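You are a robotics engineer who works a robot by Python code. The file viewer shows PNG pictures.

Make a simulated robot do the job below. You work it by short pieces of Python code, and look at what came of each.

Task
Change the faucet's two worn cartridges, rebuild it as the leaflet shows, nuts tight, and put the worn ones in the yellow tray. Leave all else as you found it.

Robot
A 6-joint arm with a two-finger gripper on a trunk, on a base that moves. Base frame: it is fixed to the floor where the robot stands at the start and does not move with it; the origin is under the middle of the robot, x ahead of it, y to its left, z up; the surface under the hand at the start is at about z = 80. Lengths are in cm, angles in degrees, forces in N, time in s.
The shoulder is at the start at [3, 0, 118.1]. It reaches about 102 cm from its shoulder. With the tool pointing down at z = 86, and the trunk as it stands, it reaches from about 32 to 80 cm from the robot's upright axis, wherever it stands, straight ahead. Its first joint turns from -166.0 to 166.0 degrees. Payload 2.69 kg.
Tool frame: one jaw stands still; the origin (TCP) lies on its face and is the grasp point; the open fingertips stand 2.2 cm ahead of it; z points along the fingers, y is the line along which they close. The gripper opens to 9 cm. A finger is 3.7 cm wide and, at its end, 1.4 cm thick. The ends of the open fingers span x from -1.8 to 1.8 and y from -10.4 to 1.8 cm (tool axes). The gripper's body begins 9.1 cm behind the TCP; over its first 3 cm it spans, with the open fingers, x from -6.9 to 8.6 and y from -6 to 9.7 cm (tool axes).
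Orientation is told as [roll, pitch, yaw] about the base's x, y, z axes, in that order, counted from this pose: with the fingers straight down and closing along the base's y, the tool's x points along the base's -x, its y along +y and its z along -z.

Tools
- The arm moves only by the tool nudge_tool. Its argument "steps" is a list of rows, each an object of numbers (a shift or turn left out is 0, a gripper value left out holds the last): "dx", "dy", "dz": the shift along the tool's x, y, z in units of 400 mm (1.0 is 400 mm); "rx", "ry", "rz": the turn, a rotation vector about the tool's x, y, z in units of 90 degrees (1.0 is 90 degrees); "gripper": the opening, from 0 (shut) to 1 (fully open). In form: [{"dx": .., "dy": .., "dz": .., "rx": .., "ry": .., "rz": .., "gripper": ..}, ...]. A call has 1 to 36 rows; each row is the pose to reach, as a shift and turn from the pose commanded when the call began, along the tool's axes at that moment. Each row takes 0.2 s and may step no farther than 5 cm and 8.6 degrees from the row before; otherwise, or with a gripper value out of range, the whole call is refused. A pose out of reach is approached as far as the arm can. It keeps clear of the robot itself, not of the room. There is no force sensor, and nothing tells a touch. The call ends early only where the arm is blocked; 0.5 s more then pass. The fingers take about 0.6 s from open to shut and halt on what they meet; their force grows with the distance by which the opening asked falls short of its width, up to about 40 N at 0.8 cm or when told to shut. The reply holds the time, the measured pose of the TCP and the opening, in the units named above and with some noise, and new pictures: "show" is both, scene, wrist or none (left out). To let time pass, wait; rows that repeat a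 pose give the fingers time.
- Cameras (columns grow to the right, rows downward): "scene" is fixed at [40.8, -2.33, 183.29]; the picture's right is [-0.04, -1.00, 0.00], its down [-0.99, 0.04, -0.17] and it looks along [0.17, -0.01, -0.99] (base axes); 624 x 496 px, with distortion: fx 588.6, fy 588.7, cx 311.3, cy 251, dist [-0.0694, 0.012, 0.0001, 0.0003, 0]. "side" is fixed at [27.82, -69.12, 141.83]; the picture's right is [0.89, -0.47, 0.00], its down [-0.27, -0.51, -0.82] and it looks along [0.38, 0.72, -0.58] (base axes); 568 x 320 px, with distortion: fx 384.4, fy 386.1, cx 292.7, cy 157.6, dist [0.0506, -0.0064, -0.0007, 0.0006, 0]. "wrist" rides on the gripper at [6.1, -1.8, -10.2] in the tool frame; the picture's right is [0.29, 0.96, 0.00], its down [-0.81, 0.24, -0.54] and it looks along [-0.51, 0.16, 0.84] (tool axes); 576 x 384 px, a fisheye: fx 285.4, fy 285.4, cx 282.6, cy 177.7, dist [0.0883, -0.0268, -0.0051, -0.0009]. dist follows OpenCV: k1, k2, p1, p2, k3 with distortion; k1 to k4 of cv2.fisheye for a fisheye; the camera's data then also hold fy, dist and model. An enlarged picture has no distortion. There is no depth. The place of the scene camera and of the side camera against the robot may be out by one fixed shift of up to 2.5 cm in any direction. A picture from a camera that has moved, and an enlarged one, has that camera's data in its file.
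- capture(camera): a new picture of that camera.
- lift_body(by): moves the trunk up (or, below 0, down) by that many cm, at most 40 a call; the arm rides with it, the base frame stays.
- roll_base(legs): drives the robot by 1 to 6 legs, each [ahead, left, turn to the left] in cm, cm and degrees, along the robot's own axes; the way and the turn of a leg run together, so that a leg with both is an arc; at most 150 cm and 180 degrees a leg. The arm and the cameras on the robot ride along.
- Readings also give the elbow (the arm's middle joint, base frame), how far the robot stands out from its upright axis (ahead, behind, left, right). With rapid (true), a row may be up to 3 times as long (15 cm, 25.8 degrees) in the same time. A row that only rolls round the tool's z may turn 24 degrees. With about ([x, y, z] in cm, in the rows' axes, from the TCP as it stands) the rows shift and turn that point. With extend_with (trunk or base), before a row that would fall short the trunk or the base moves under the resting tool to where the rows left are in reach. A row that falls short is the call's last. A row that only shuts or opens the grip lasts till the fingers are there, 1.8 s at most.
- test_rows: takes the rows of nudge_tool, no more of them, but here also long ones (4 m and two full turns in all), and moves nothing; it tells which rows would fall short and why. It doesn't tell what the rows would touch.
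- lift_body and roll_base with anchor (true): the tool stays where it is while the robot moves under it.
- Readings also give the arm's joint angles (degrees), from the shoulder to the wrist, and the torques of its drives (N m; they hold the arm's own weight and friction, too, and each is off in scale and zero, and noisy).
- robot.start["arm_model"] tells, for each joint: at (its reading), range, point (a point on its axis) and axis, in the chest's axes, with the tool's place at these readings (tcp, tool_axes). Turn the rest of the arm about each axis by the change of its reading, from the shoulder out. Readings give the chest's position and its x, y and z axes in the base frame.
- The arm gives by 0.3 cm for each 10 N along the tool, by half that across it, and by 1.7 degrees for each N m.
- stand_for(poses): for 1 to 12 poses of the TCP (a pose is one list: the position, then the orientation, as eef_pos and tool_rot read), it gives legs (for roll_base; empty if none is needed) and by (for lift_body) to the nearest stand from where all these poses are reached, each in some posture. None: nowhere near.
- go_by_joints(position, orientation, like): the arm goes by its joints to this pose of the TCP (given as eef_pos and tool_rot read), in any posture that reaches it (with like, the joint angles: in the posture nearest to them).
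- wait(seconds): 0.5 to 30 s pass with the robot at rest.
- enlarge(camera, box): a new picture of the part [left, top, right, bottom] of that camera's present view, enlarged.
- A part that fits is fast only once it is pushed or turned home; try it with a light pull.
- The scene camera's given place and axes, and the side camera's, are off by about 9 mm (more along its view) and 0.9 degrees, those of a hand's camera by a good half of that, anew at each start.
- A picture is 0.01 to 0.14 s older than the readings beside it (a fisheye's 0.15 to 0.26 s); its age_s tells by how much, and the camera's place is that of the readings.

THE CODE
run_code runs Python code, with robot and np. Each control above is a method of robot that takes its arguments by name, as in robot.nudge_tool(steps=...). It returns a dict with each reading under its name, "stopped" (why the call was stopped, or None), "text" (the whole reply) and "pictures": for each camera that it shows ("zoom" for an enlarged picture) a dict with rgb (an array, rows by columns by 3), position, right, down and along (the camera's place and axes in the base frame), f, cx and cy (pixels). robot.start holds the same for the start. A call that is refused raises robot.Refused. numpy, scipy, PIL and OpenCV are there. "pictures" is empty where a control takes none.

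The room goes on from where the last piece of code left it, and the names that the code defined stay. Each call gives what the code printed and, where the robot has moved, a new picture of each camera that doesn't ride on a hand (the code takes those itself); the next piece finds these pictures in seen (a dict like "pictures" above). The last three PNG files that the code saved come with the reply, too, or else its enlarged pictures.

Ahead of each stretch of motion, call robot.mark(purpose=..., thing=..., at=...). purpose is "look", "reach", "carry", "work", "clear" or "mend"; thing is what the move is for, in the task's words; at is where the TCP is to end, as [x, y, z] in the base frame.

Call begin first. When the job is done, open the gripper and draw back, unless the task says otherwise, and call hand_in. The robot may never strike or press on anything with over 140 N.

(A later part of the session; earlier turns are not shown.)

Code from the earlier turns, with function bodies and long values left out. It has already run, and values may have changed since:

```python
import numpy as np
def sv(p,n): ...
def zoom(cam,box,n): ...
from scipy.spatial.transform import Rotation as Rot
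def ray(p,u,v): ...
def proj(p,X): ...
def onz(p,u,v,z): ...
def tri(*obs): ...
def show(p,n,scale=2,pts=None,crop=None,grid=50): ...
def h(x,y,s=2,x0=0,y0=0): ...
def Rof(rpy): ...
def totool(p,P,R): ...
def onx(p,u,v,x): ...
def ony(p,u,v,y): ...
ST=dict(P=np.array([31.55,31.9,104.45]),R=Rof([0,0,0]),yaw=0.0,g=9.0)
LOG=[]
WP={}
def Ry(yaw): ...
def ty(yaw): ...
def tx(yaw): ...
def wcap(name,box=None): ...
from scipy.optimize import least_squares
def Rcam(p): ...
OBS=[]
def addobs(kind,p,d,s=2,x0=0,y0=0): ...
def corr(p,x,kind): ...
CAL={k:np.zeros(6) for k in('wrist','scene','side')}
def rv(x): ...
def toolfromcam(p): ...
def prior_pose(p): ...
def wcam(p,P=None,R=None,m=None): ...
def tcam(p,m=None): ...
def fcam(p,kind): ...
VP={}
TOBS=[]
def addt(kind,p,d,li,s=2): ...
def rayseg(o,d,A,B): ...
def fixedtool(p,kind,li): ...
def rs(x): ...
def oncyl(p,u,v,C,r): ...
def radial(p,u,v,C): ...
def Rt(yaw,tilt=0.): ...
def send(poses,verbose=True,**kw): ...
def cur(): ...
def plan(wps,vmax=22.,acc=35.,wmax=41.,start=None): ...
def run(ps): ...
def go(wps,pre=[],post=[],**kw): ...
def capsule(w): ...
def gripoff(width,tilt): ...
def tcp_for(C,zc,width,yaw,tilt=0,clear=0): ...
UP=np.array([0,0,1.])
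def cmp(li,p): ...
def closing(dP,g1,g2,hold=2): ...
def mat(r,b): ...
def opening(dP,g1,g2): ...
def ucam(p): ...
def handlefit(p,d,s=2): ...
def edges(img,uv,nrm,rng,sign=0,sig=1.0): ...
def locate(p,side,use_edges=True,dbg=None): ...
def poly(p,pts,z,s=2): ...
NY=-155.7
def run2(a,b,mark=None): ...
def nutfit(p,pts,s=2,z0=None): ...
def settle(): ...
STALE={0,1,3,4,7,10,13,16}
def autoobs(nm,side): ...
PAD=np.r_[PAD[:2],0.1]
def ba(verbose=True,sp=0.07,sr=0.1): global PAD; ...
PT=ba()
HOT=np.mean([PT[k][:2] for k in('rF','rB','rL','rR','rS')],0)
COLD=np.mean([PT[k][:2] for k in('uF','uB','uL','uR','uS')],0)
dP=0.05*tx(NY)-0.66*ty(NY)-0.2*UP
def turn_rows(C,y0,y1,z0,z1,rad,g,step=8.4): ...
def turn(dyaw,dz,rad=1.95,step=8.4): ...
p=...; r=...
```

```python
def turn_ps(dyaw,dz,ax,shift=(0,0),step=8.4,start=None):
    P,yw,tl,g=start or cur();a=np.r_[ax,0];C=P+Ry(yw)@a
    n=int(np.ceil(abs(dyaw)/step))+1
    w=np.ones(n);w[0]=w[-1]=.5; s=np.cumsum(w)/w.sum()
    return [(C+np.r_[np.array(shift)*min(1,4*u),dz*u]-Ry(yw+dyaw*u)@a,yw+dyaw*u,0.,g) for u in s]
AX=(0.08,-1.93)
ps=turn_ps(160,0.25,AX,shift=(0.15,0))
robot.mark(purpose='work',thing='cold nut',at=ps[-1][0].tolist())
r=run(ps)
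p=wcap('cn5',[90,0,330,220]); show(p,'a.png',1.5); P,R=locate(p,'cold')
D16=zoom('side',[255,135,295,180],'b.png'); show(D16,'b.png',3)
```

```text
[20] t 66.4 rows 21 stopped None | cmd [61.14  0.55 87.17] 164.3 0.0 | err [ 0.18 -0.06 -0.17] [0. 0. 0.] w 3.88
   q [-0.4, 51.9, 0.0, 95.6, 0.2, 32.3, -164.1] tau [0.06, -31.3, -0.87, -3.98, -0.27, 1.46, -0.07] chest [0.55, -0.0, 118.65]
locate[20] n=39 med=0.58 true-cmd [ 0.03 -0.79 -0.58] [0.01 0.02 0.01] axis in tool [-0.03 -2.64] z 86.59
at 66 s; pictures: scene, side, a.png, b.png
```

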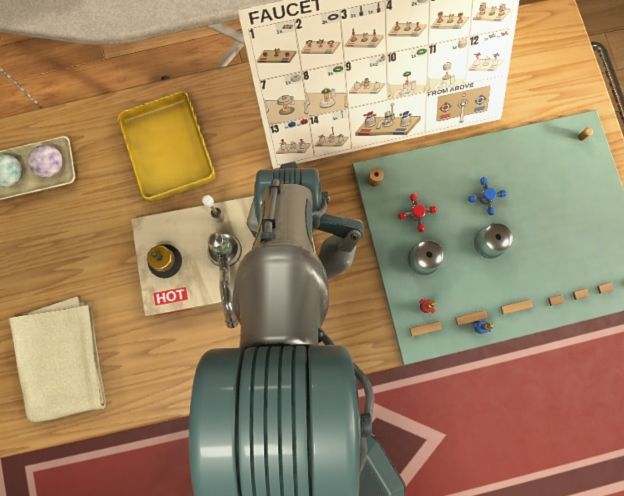

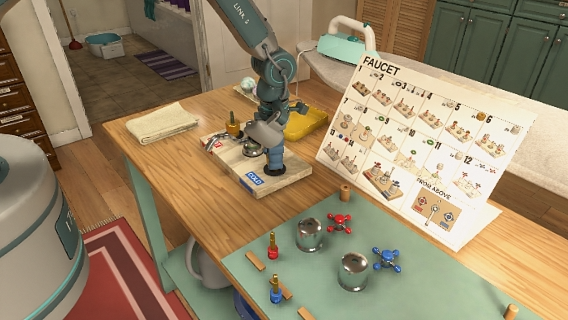

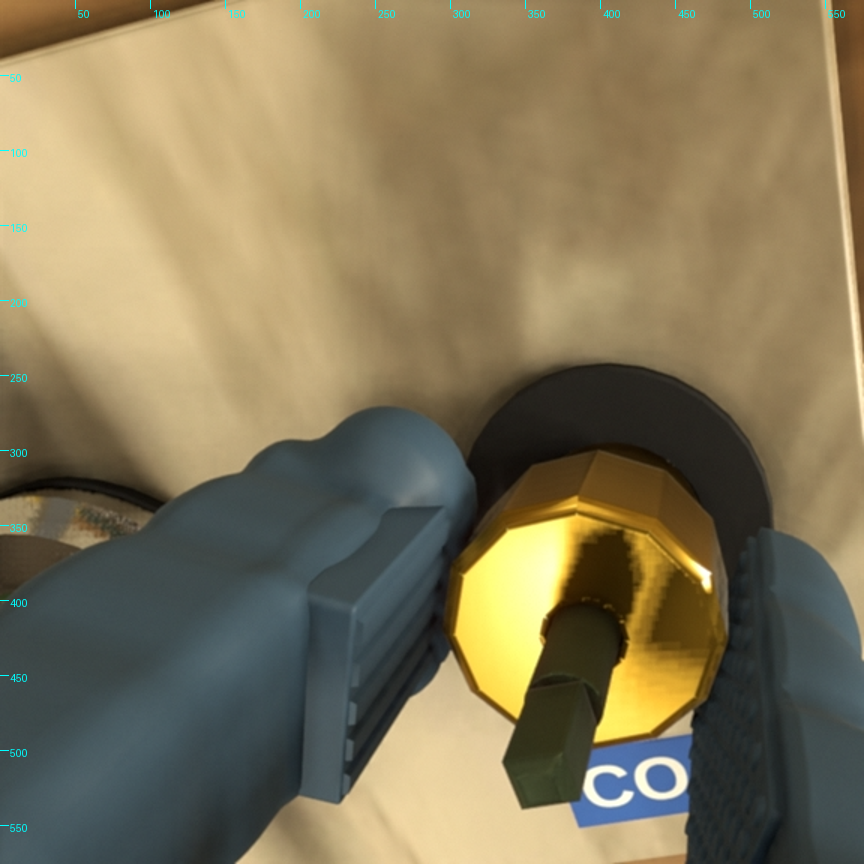

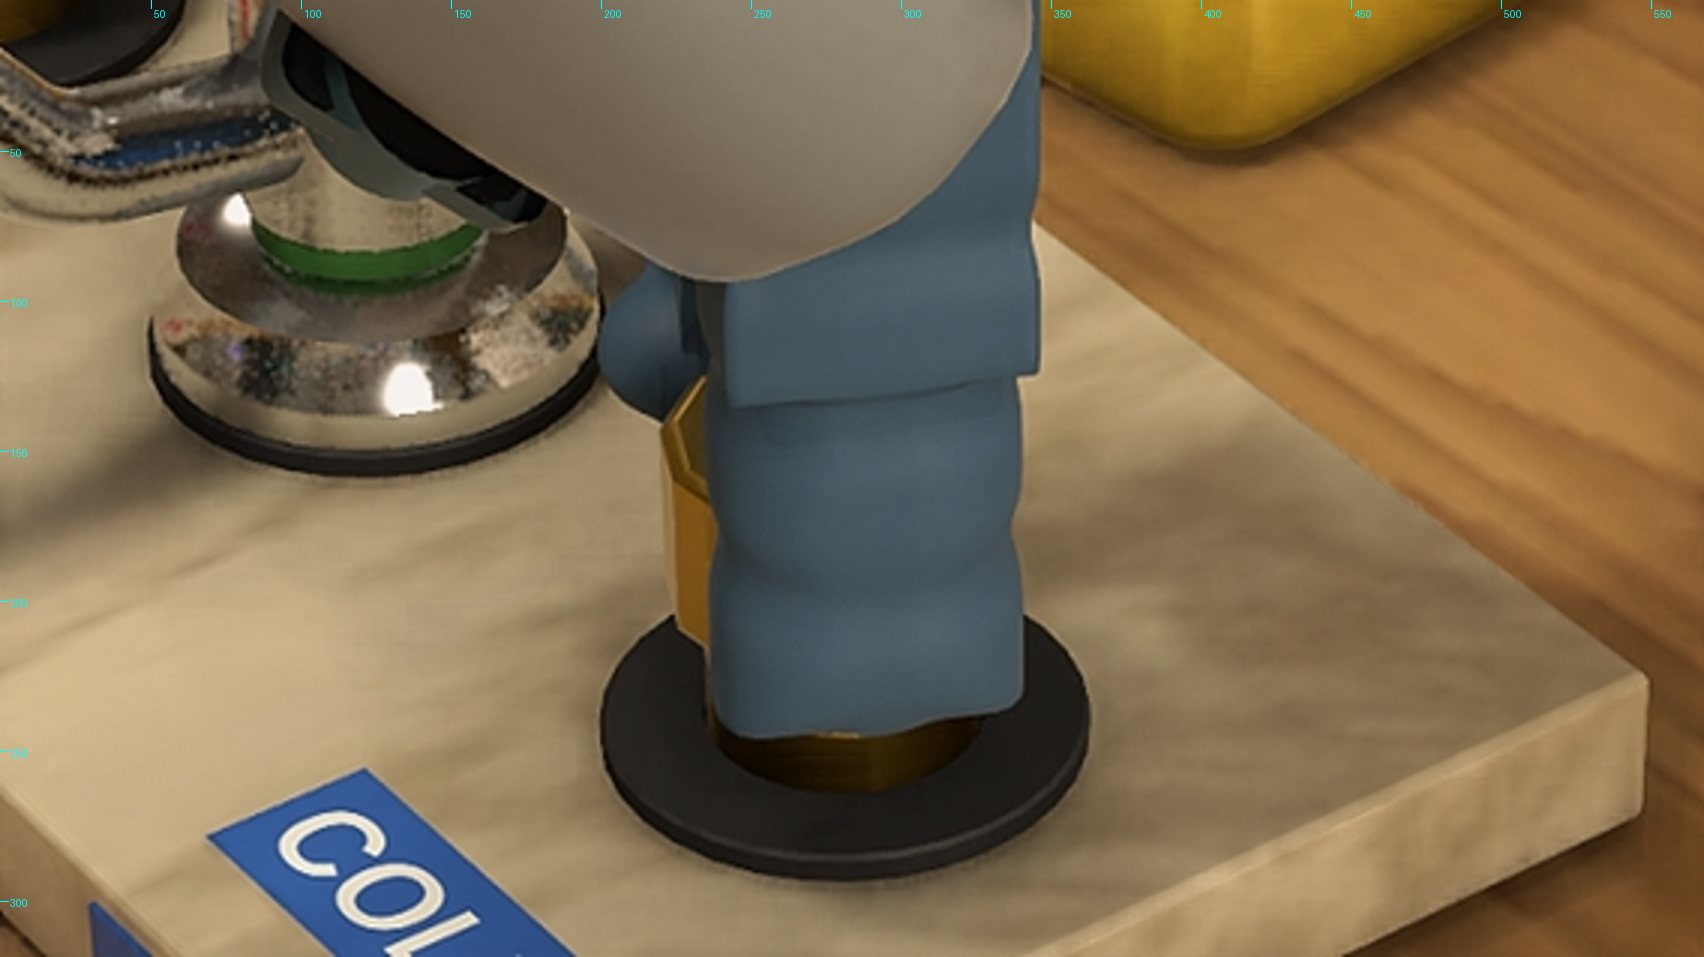

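```python
def force(r=None):
    """rough outer force on the tool (base x,y,z in N) from the torques, against free-air values near the faucet"""
    r=r or LOG[-1]['r'];t=np.array(r['joint torques']);return t
P0=ST['P'].copy()
robot.mark(purpose='work',thing='cold nut',at=(P0+[0.1,0,0.4]).tolist())
r=go([dict(p=P0+[0.1,0,0.4],v=1)],post=[(P0+[0.1,0,0.4],ST['yaw'],0,ST['g'])]*2)
p=wcap('cn6',[90,0,330,220]); show(p,'a.png',1.5)
D17=zoom('side',[255,135,295,180],'b.png'); show(D17,'b.png',3)
```

```text
[21] t 67.4 rows 5 stopped None | cmd [61.24  0.55 87.57] 164.3 0 | err [ 0.09 -0.07 -0.57] [ 0.19 -0.05  0.2 ] w 3.88
   q [-0.4, 51.9, 0.0, 95.6, 0.2, 32.3, -164.3] tau [-0.64, -36.67, -0.89, -6.92, -0.09, 0.43, 0.24] chest [0.53, -0.03, 118.6]
at 67 s; pictures: scene, side, a.png, b.png
```

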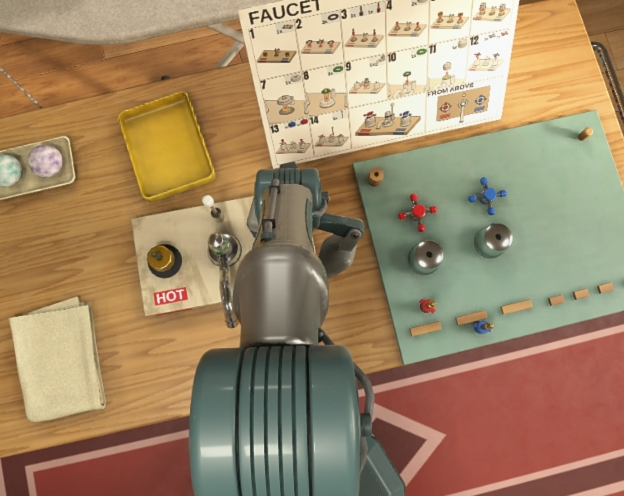

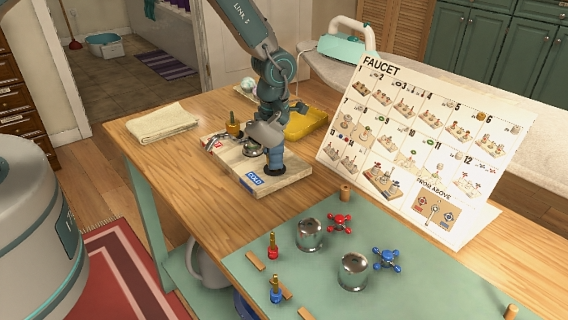

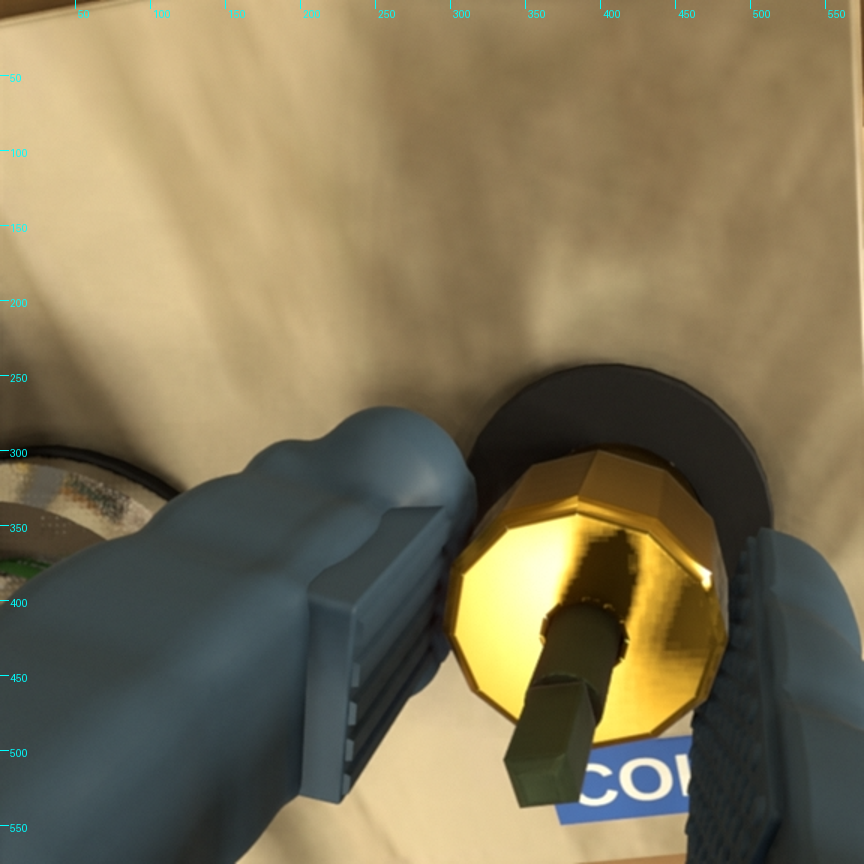

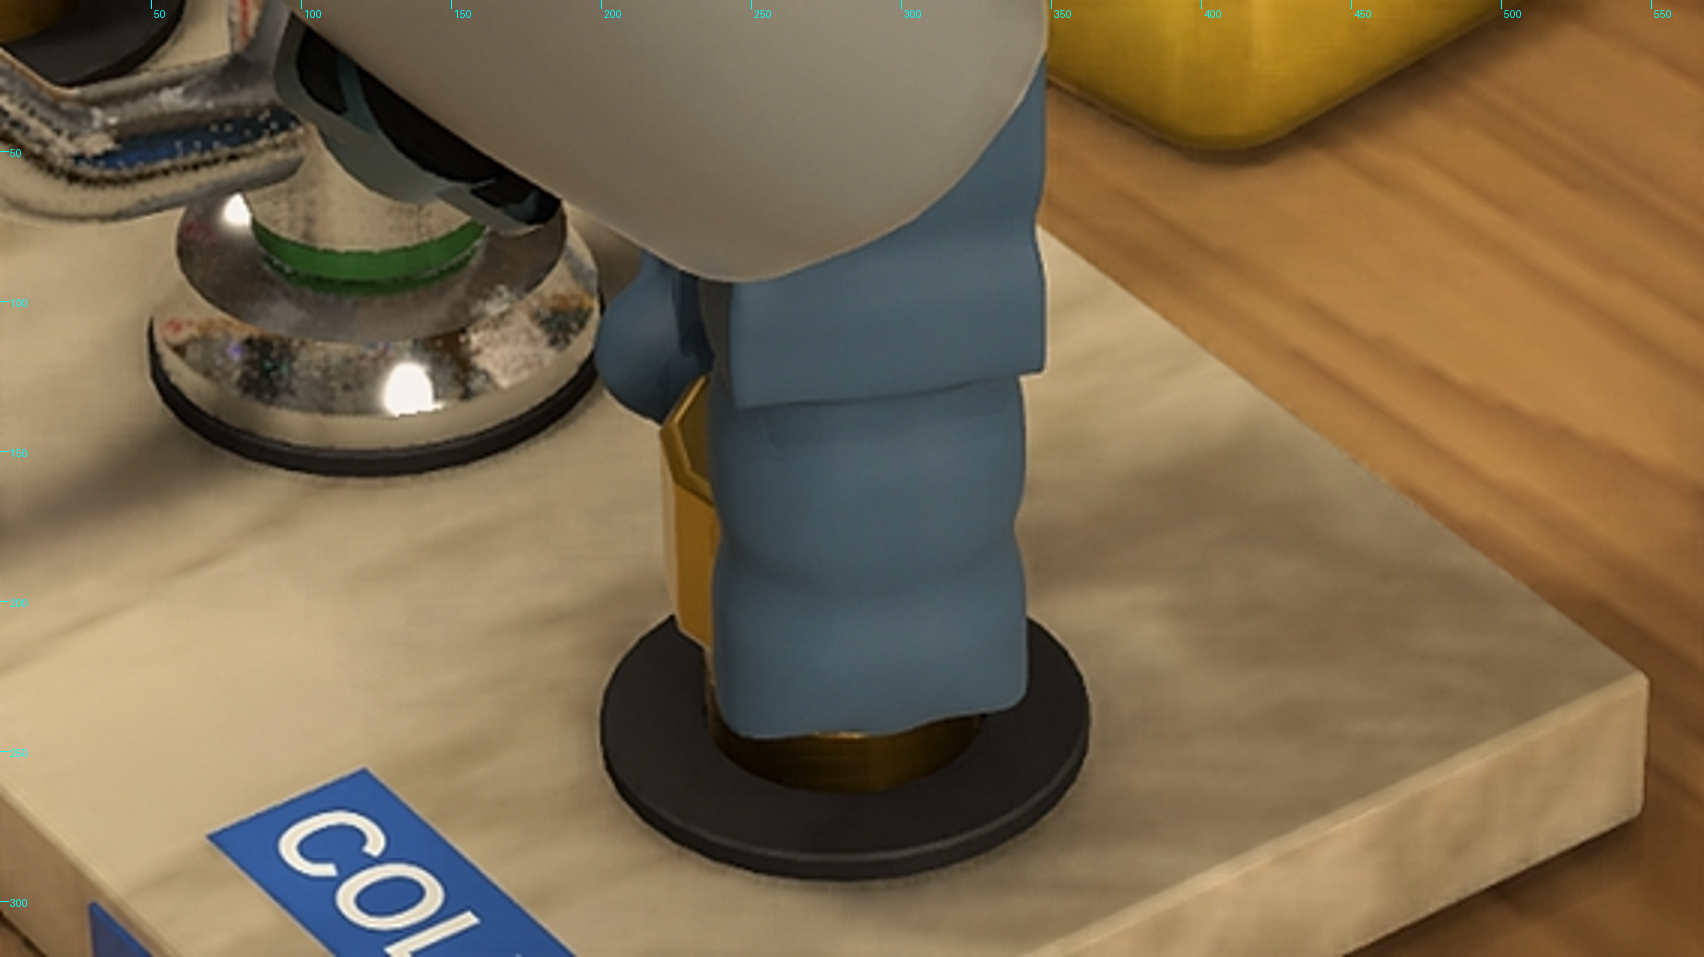

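```python
Cc=(ST['P']+Ry(ST['yaw'])@np.r_[AX,0])[:2]+[0.04,0];print('neutral centre in commands',Cc,COLD-Cc)
def at(C,z,yaw,rad): return np.r_[C,z]+rad*ty(yaw)
def regrip(C,z,back,z2=None):
    P,yw,tl,g=cur(); z2=z if z2 is None else z2
    P1=np.r_[P[:2],z]
    ps=[(P1,yw,0,g),(P1,yw,0,4.3),(at(C,z,yw,2.15),yw,0,5.0),(at(C,z,yw,2.42),yw,0,5.0)]
    ps+=turn_ps(back,z2-z,(0,-2.42),start=ps[-1]); y2=yw+back
    cl=[(at(C,z2,y2,2.18),y2,0,4.2),(at(C,z2,y2,1.94),y2,0,4.2)]+[(at(C,z2,y2,1.94),y2,0,2.8)]*3
    return ps,cl
robot.mark(purpose='work',thing='cold nut',at=at(Cc,87.0,-75.7,1.94).tolist())
ps,cl=regrip(Cc,87.0,-240)
r=run(ps)
r=run(cl)
p=wcap('cn7',[90,0,330,220]); show(p,'a.png',1.5)
if 3.8<r['width']<3.95:
    r=run(turn_ps(80,0.4,(0,-1.94)))
    p=wcap('cn8',[90,0,330,220]); show(p,'b.png',1.5); locate(p,'cold')
    D18=zoom('side',[255,135,295,180],'c.png'); show(D18,'c.png',3)
```

```text
neutral centre in commands [61.88  2.38] [-0.03 -0.07]
[22] t 73.3 rows 25 stopped None | cmd [62.11  4.79 87.  ] -5.4 0.0 | err [-0.01 -0.06  0.11] [-0.18  0.22 -0.14] w 4.99
   q [-4.6, 53.0, 0.0, 92.8, -0.1, 34.2, 10.3] tau [0.69, -31.72, -0.71, -6.68, -0.14, -0.04, 0.04] chest [0.44, -0.11, 118.59]
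[23] t 75.7 rows 9 stopped None | cmd [64.23  2.98 87.  ] -75.7 0.0 | err [-0.02 -0.15 -0.21] [ 0.15 -0.17 -0.  ] w 4.99
   q [-2.6, 54.8, 0.0, 89.0, 0.2, 35.8, 78.1] tau [0.99, -32.21, -1.09, -7.25, -0.12, -0.07, 0.02] chest [0.46, -0.11, 118.59]
[24] t 77.2 rows 5 stopped None | cmd [63.76  2.86 87.  ] -75.7 0 | err [ 0.13 -0.14 -0.16] [ 0.17 -0.27 -0.  ] w 3.9
   q [-2.6, 54.3, 0.0, 90.0, 0.2, 35.2, 78.1] tau [0.53, -31.47, -0.87, -6.38, -0.15, 0.75, 0.17] chest [0.61, 0.09, 118.62]
[25] t 79.8 rows 11 stopped None | cmd [61.74  4.32 87.4 ] 4.3 0.0 | err [-0.01 -0.07 -0.42] [0.09 0.11 0.4 ] w 3.9
   q [-4.1, 52.5, 0.0, 94.3, 0.3, 33.1, -0.8] tau [1.47, -38.96, -0.65, -9.23, 0.02, 0.38, 0.25] chest [0.59, 0.06, 118.54]
locate[25] n=88 med=0.19 true-cmd [ 0.1  -0.05 -0.56] [ 0.13  0.12 -2.39] axis in tool [ 0.13 -1.96] z 86.84
at 80 s; pictures: scene, side, a.png, b.png, c.png
```

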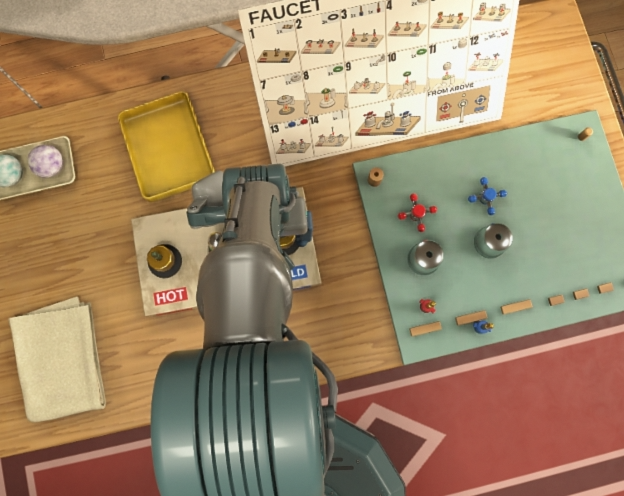

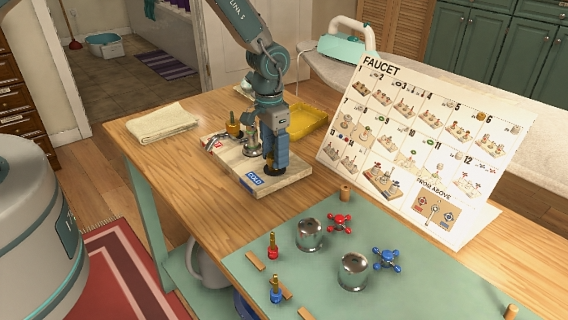

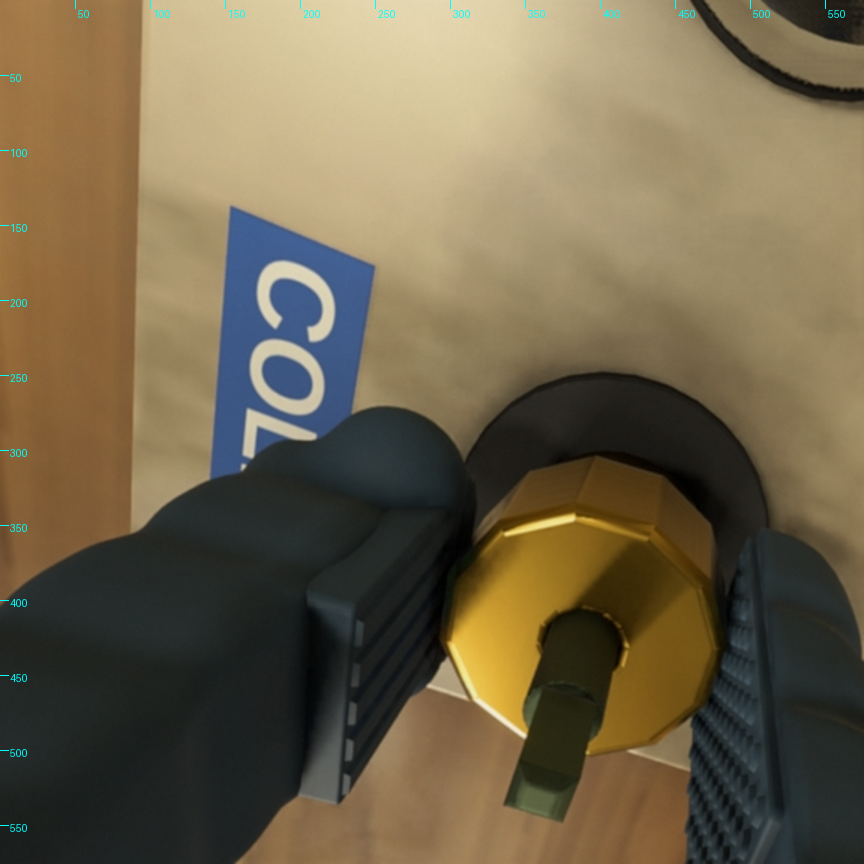

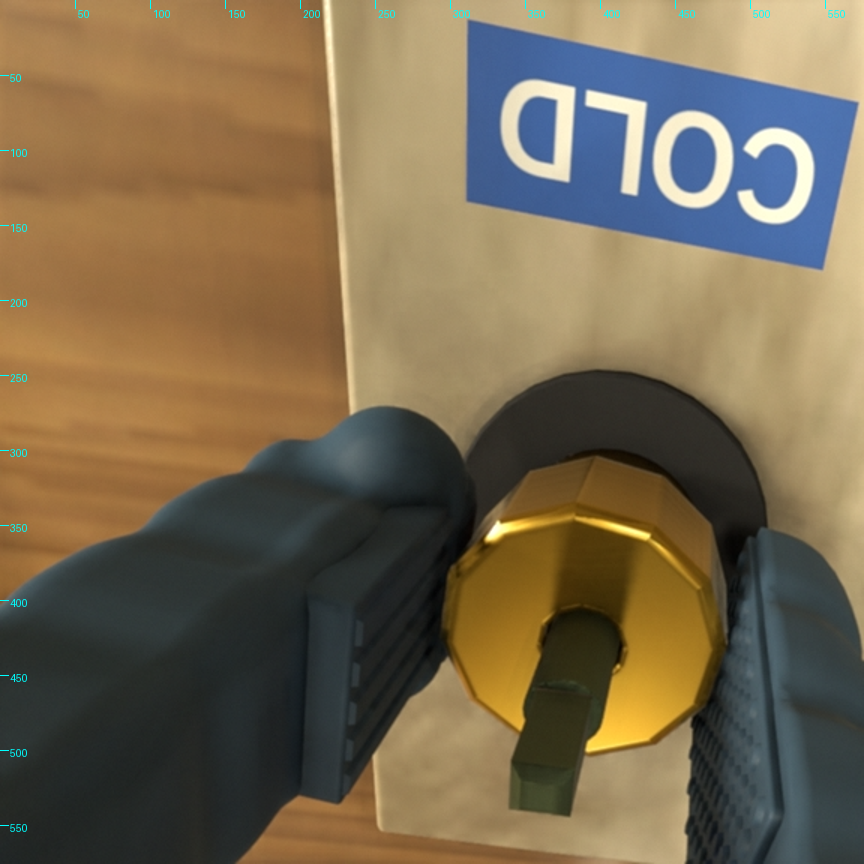

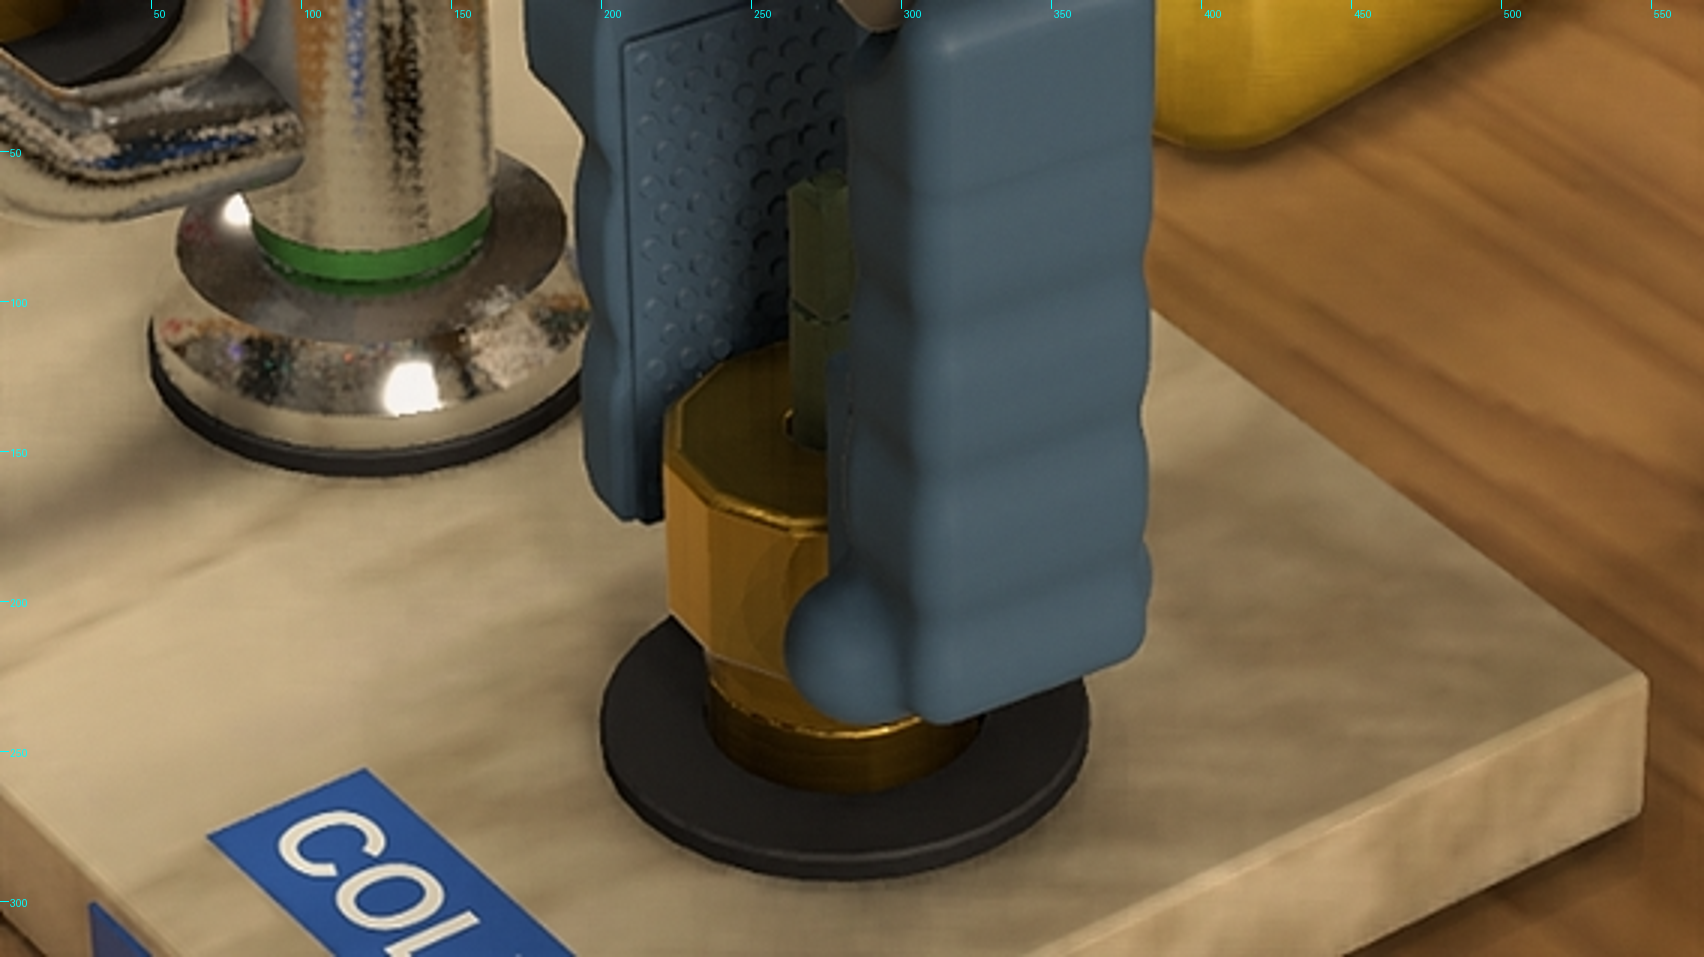

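```python
def send(poses,verbose=True,**kw):
    rows=[]
    for P,yw,tl,g in poses:
        R=Rt(yw,tl)
        d=ST['R'].T@(np.array(P)-ST['P'])/40
        v=Rot.from_matrix(ST['R'].T@R).as_rotvec(degrees=True)/90
        if tl==0 and ST['tilt']==0: v=np.array([0,0,-(yw-ST['yaw'])/90])
        rows.append(dict(dx=float(d[0]),dy=float(d[1]),dz=float(d[2]),rx=float(v[0]),ry=float(v[1]),rz=float(v[2]),gripper=float(np.clip(g/9,0,1))))
    if kw.pop('test',False): return robot.test_rows(steps=rows)
    r=robot.nudge_tool(steps=rows,**kw)
    P,yw,tl,g=poses[-1]
    ST.update(P=np.array(P,float),R=Rt(yw,tl),yaw=float(yw),tilt=float(tl),g=g)
    LOG.append(dict(P=ST['P'].copy(),R=ST['R'].copy(),yaw=ST['yaw'],tilt=tl,g=g,r={k:v for k,v in r.items() if k!='pictures'}))
    if verbose:
        er=Rot.from_matrix(Rof(r['tool_rot'])@ST['R'].T).as_rotvec(degrees=True)
        print(f"[{len(LOG)-1}] t",r['t'],'rows',len(rows),'stopped',r['stopped'],'| cmd',ST['P'],round(yw,1),round(tl,1),'| err',np.array(r['eef_pos'])-ST['P'],er,'w',r['width'])
        print('   q',r['joint angles'],'tau',r['joint torques'],'chest',r['chest position'])
        if r['stopped']: print(r['text'])
    return r
def run(ps):
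    r=None;ps=list(ps)
    while ps:
        n=min(36,len(ps))
        if ST['tilt']!=0 or any(q[2]!=0 for q in ps[:n]):
            while abs(ps[n-1][1]-ST['yaw'])>175: n-=1
        r=send(ps[:n]); ps=ps[n:]
        if r['stopped']: break
    return r
ps=turn_ps(162,0.09,(0,-1.94))
robot.mark(purpose='work',thing='cold nut',at=ps[-1][0].tolist())
r=run(ps)
p=wcap('cn9',[90,0,330,220]); show(p,'b.png',1.5)
D19=zoom('side',[255,135,295,180],'c.png'); show(D19,'c.png',3)
```

```text
[26] t 84.6 rows 21 stopped None | cmd [61.42  0.5  87.49] 166.3 0.0 | err [-0.1  -0.05 -0.47] [-0.15  0.24  0.2 ] w 3.9
   q [-0.4, 52.1, 0.0, 95.2, -0.2, 32.7, -165.9] tau [1.26, -39.97, -0.92, -11.14, -0.44, -0.36, 0.22] chest [0.61, -0.05, 118.58]
at 85 s; pictures: scene, side, b.png, c.png
```

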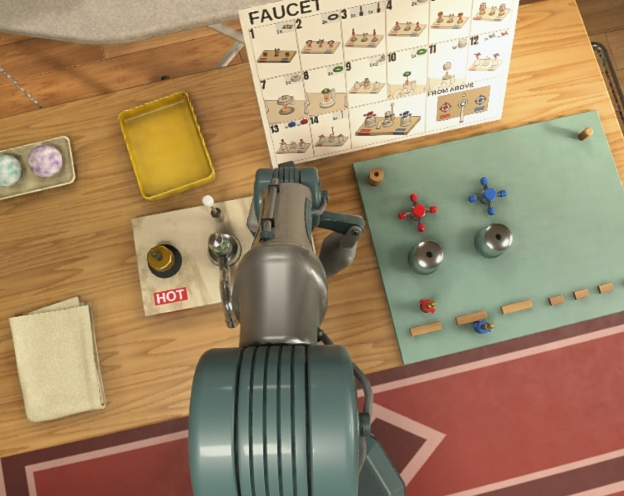

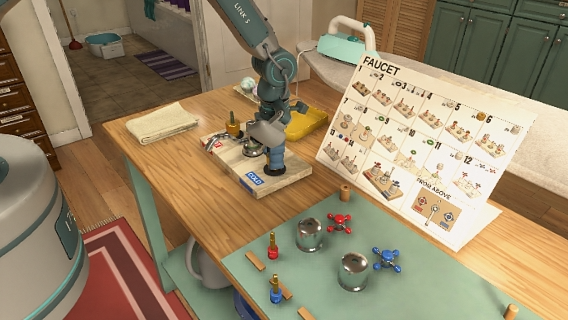

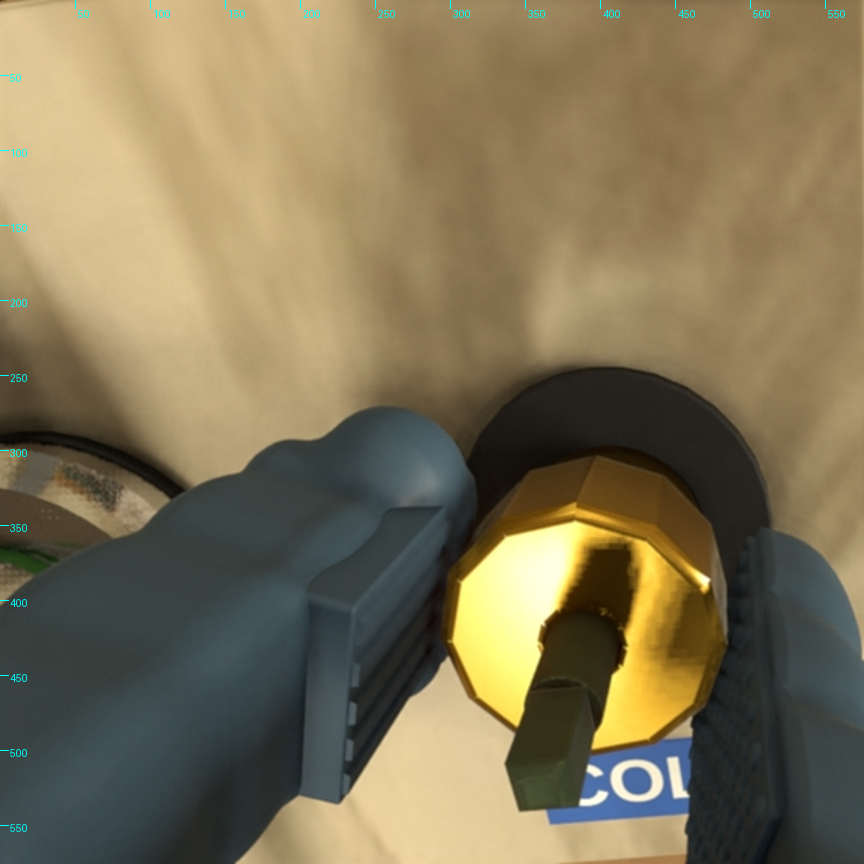

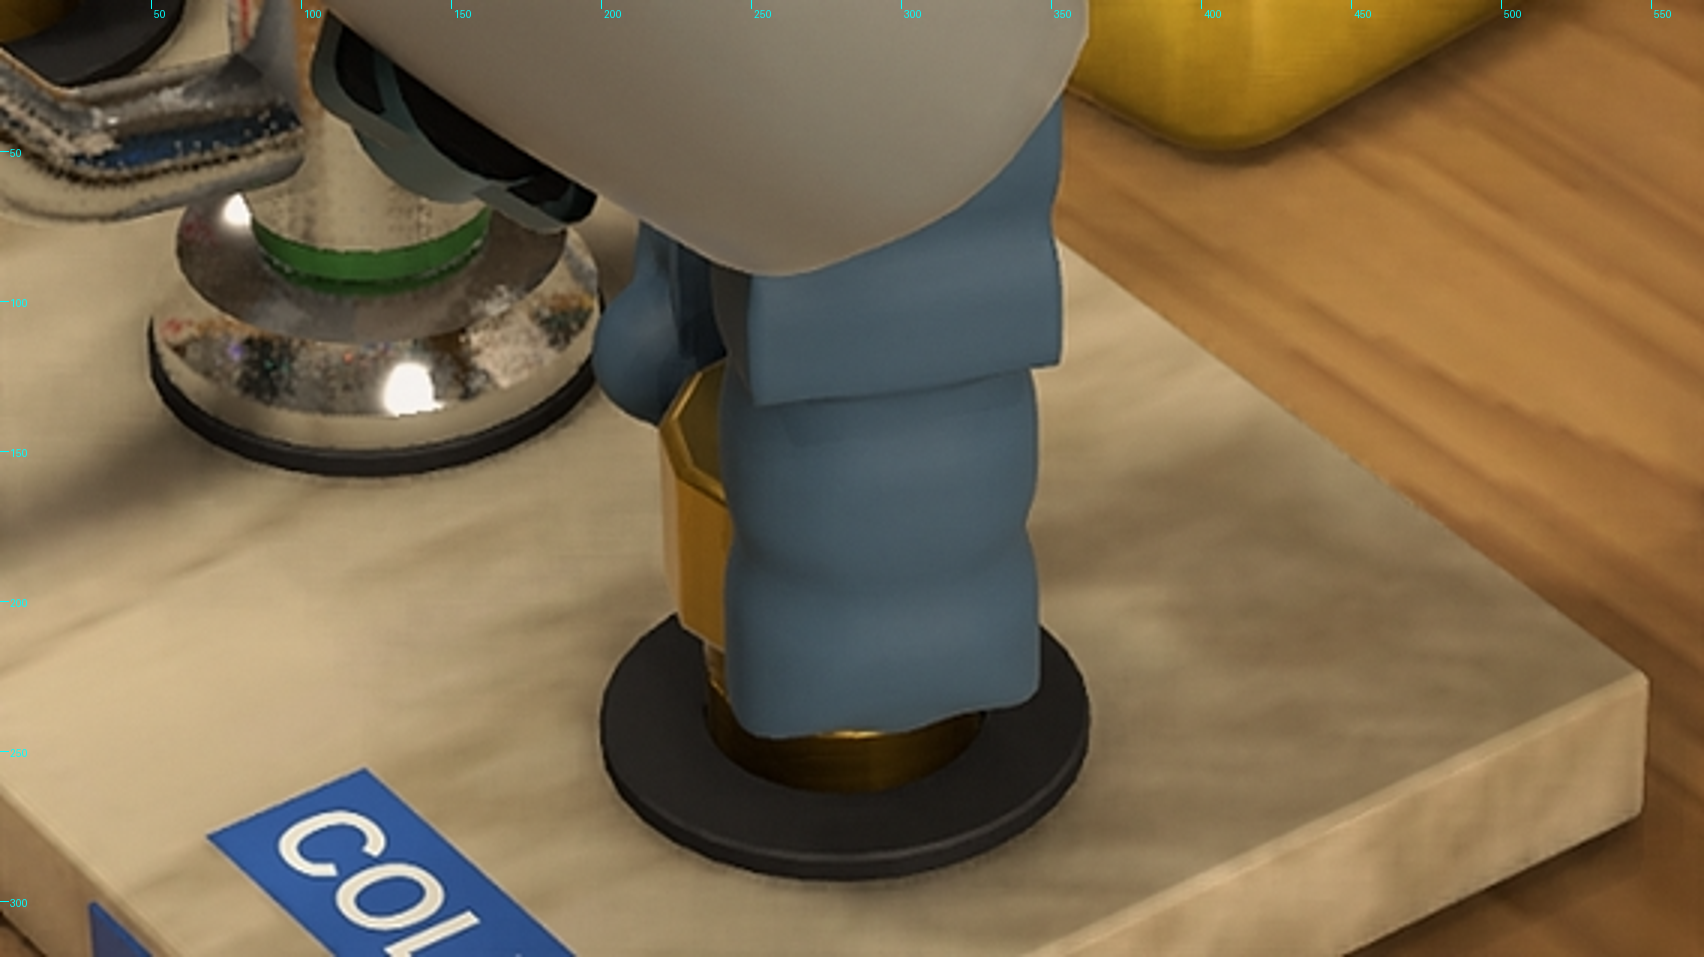

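```python
Cc=np.array([61.87,2.36])
robot.mark(purpose='work',thing='cold nut',at=at(Cc,87.2,ST['yaw']-100,1.94).tolist())
ps,cl=regrip(Cc,87.05,-270,87.2)
r=run(ps[:4]); r=run(ps[4:])
r=run(cl)
if 3.8<r['width']<3.95:
    r=run(turn_ps(175,0.42,(0,-1.94)))
    p=wcap('cn10',[90,0,330,220]); show(p,'b.png',1.5)
    D20=zoom('side',[255,135,295,180],'c.png'); show(D20,'c.png',3)
```

```text
[27] t 86.2 rows 4 stopped None | cmd [61.3   0.01 87.05] 166.3 0 | err [-0.1  -0.13 -0.12] [-0.07  0.12  0.  ] w 4.99
   q [0.0, 52.1, 0.0, 95.4, -0.1, 32.5, -166.3] tau [0.79, -31.39, -0.89, -6.88, -0.08, -0.01, 0.01] chest [0.42, -0.06, 118.54]
[28] t 93.4 rows 34 stopped None | cmd [64.22  1.79 87.2 ] -103.7 0.0 | err [0.09 0.01 0.06] [ 0.24  0.15 -0.2 ] w 4.99
   q [-1.6, 54.6, 0.0, 88.7, 0.4, 36.7, 105.2] tau [1.04, -32.35, -0.87, -7.16, 0.03, 0.0, -0.05] chest [0.44, -0.05, 118.54]
[29] t 94.8 rows 5 stopped None | cmd [63.75  1.9  87.2 ] -103.7 0 | err [ 0.02 -0.06  0.  ] [-0.15  0.24 -0.  ] w 3.88
   q [-1.8, 54.2, 0.0, 89.6, -0.1, 36.1, 105.6] tau [0.59, -31.91, -0.73, -6.15, 0.12, 0.21, 0.0] chest [0.46, -0.06, 118.54]
[30] t 99.6 rows 22 stopped None | cmd [60.03  2.98 87.62] 71.3 0.0 | err [ 0.05 -0.24 -0.36] [ 0.06 -0.13  0.3 ] w 3.88
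   q [-2.8, 50.5, 0.0, 98.4, 0.2, 30.6, -69.0] tau [2.13, -36.25, -1.02, -8.68, -0.05, 0.26, 0.06] chest [0.53, 0.07, 118.57]
at 100 s; pictures: scene, side, b.png, c.png
```

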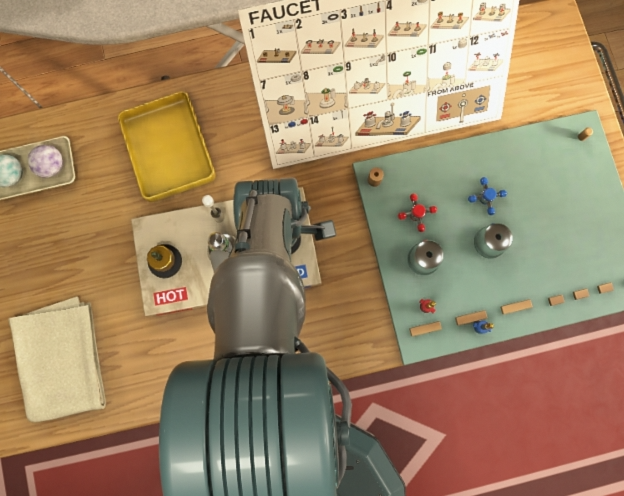

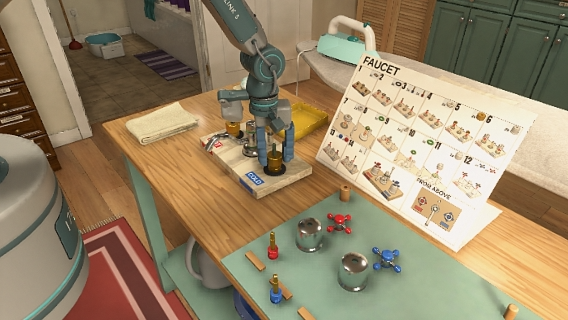

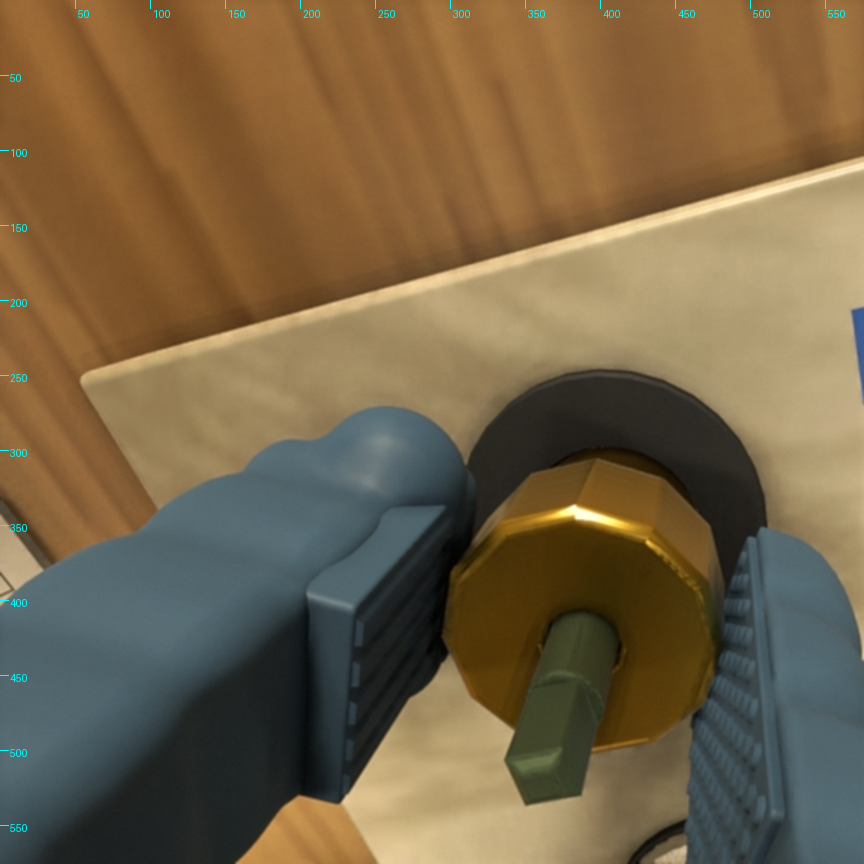

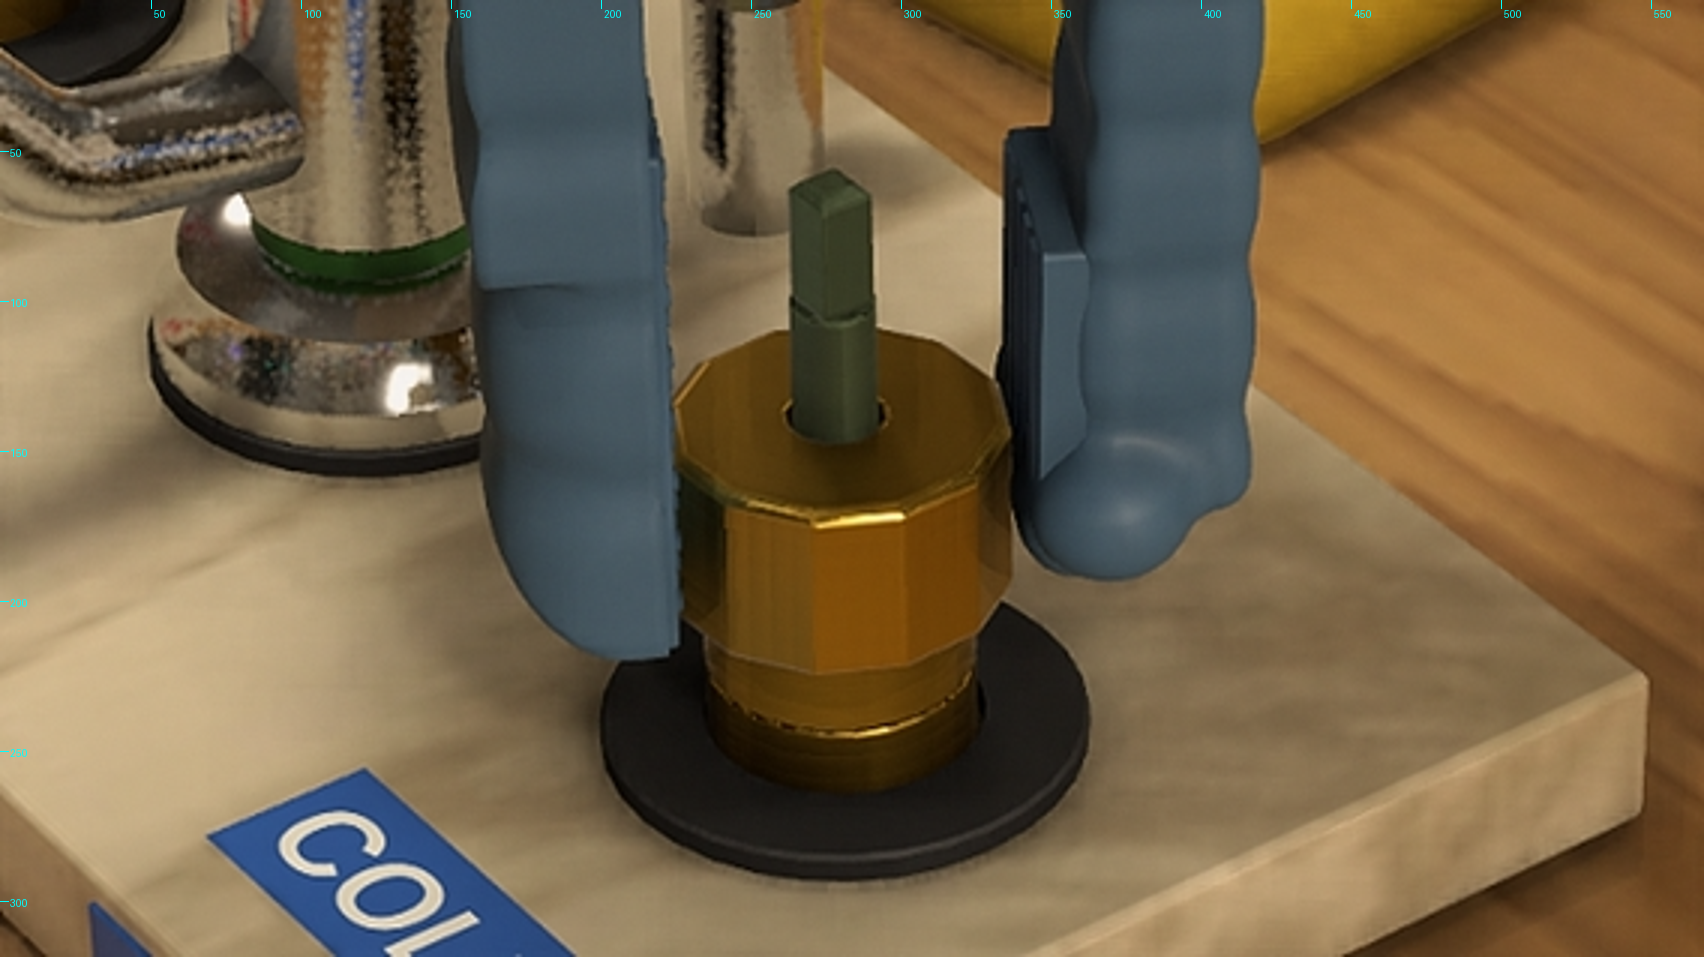

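```python
ps=turn_ps(95,0.08,(0,-1.94))
robot.mark(purpose='work',thing='cold nut',at=ps[-1][0].tolist())
r=run(ps)
p=wcap('cn11',[90,0,330,220]); show(p,'b.png',1.5)
D21=zoom('side',[255,135,295,180],'c.png'); show(D21,'c.png',3)
```

```text
[31] t 102.6 rows 13 stopped None | cmd [61.41  0.48 87.7 ] 166.3 0.0 | err [ 0.05  0.02 -0.46] [-0.24  0.26  0.2 ] w 3.88
   q [-0.4, 51.7, 0.0, 95.2, -0.2, 33.0, -166.0] tau [2.02, -39.12, -1.05, -8.32, -0.31, 0.35, -0.11] chest [0.55, 0.01, 118.57]
at 103 s; pictures: scene, side, b.png, c.png
```

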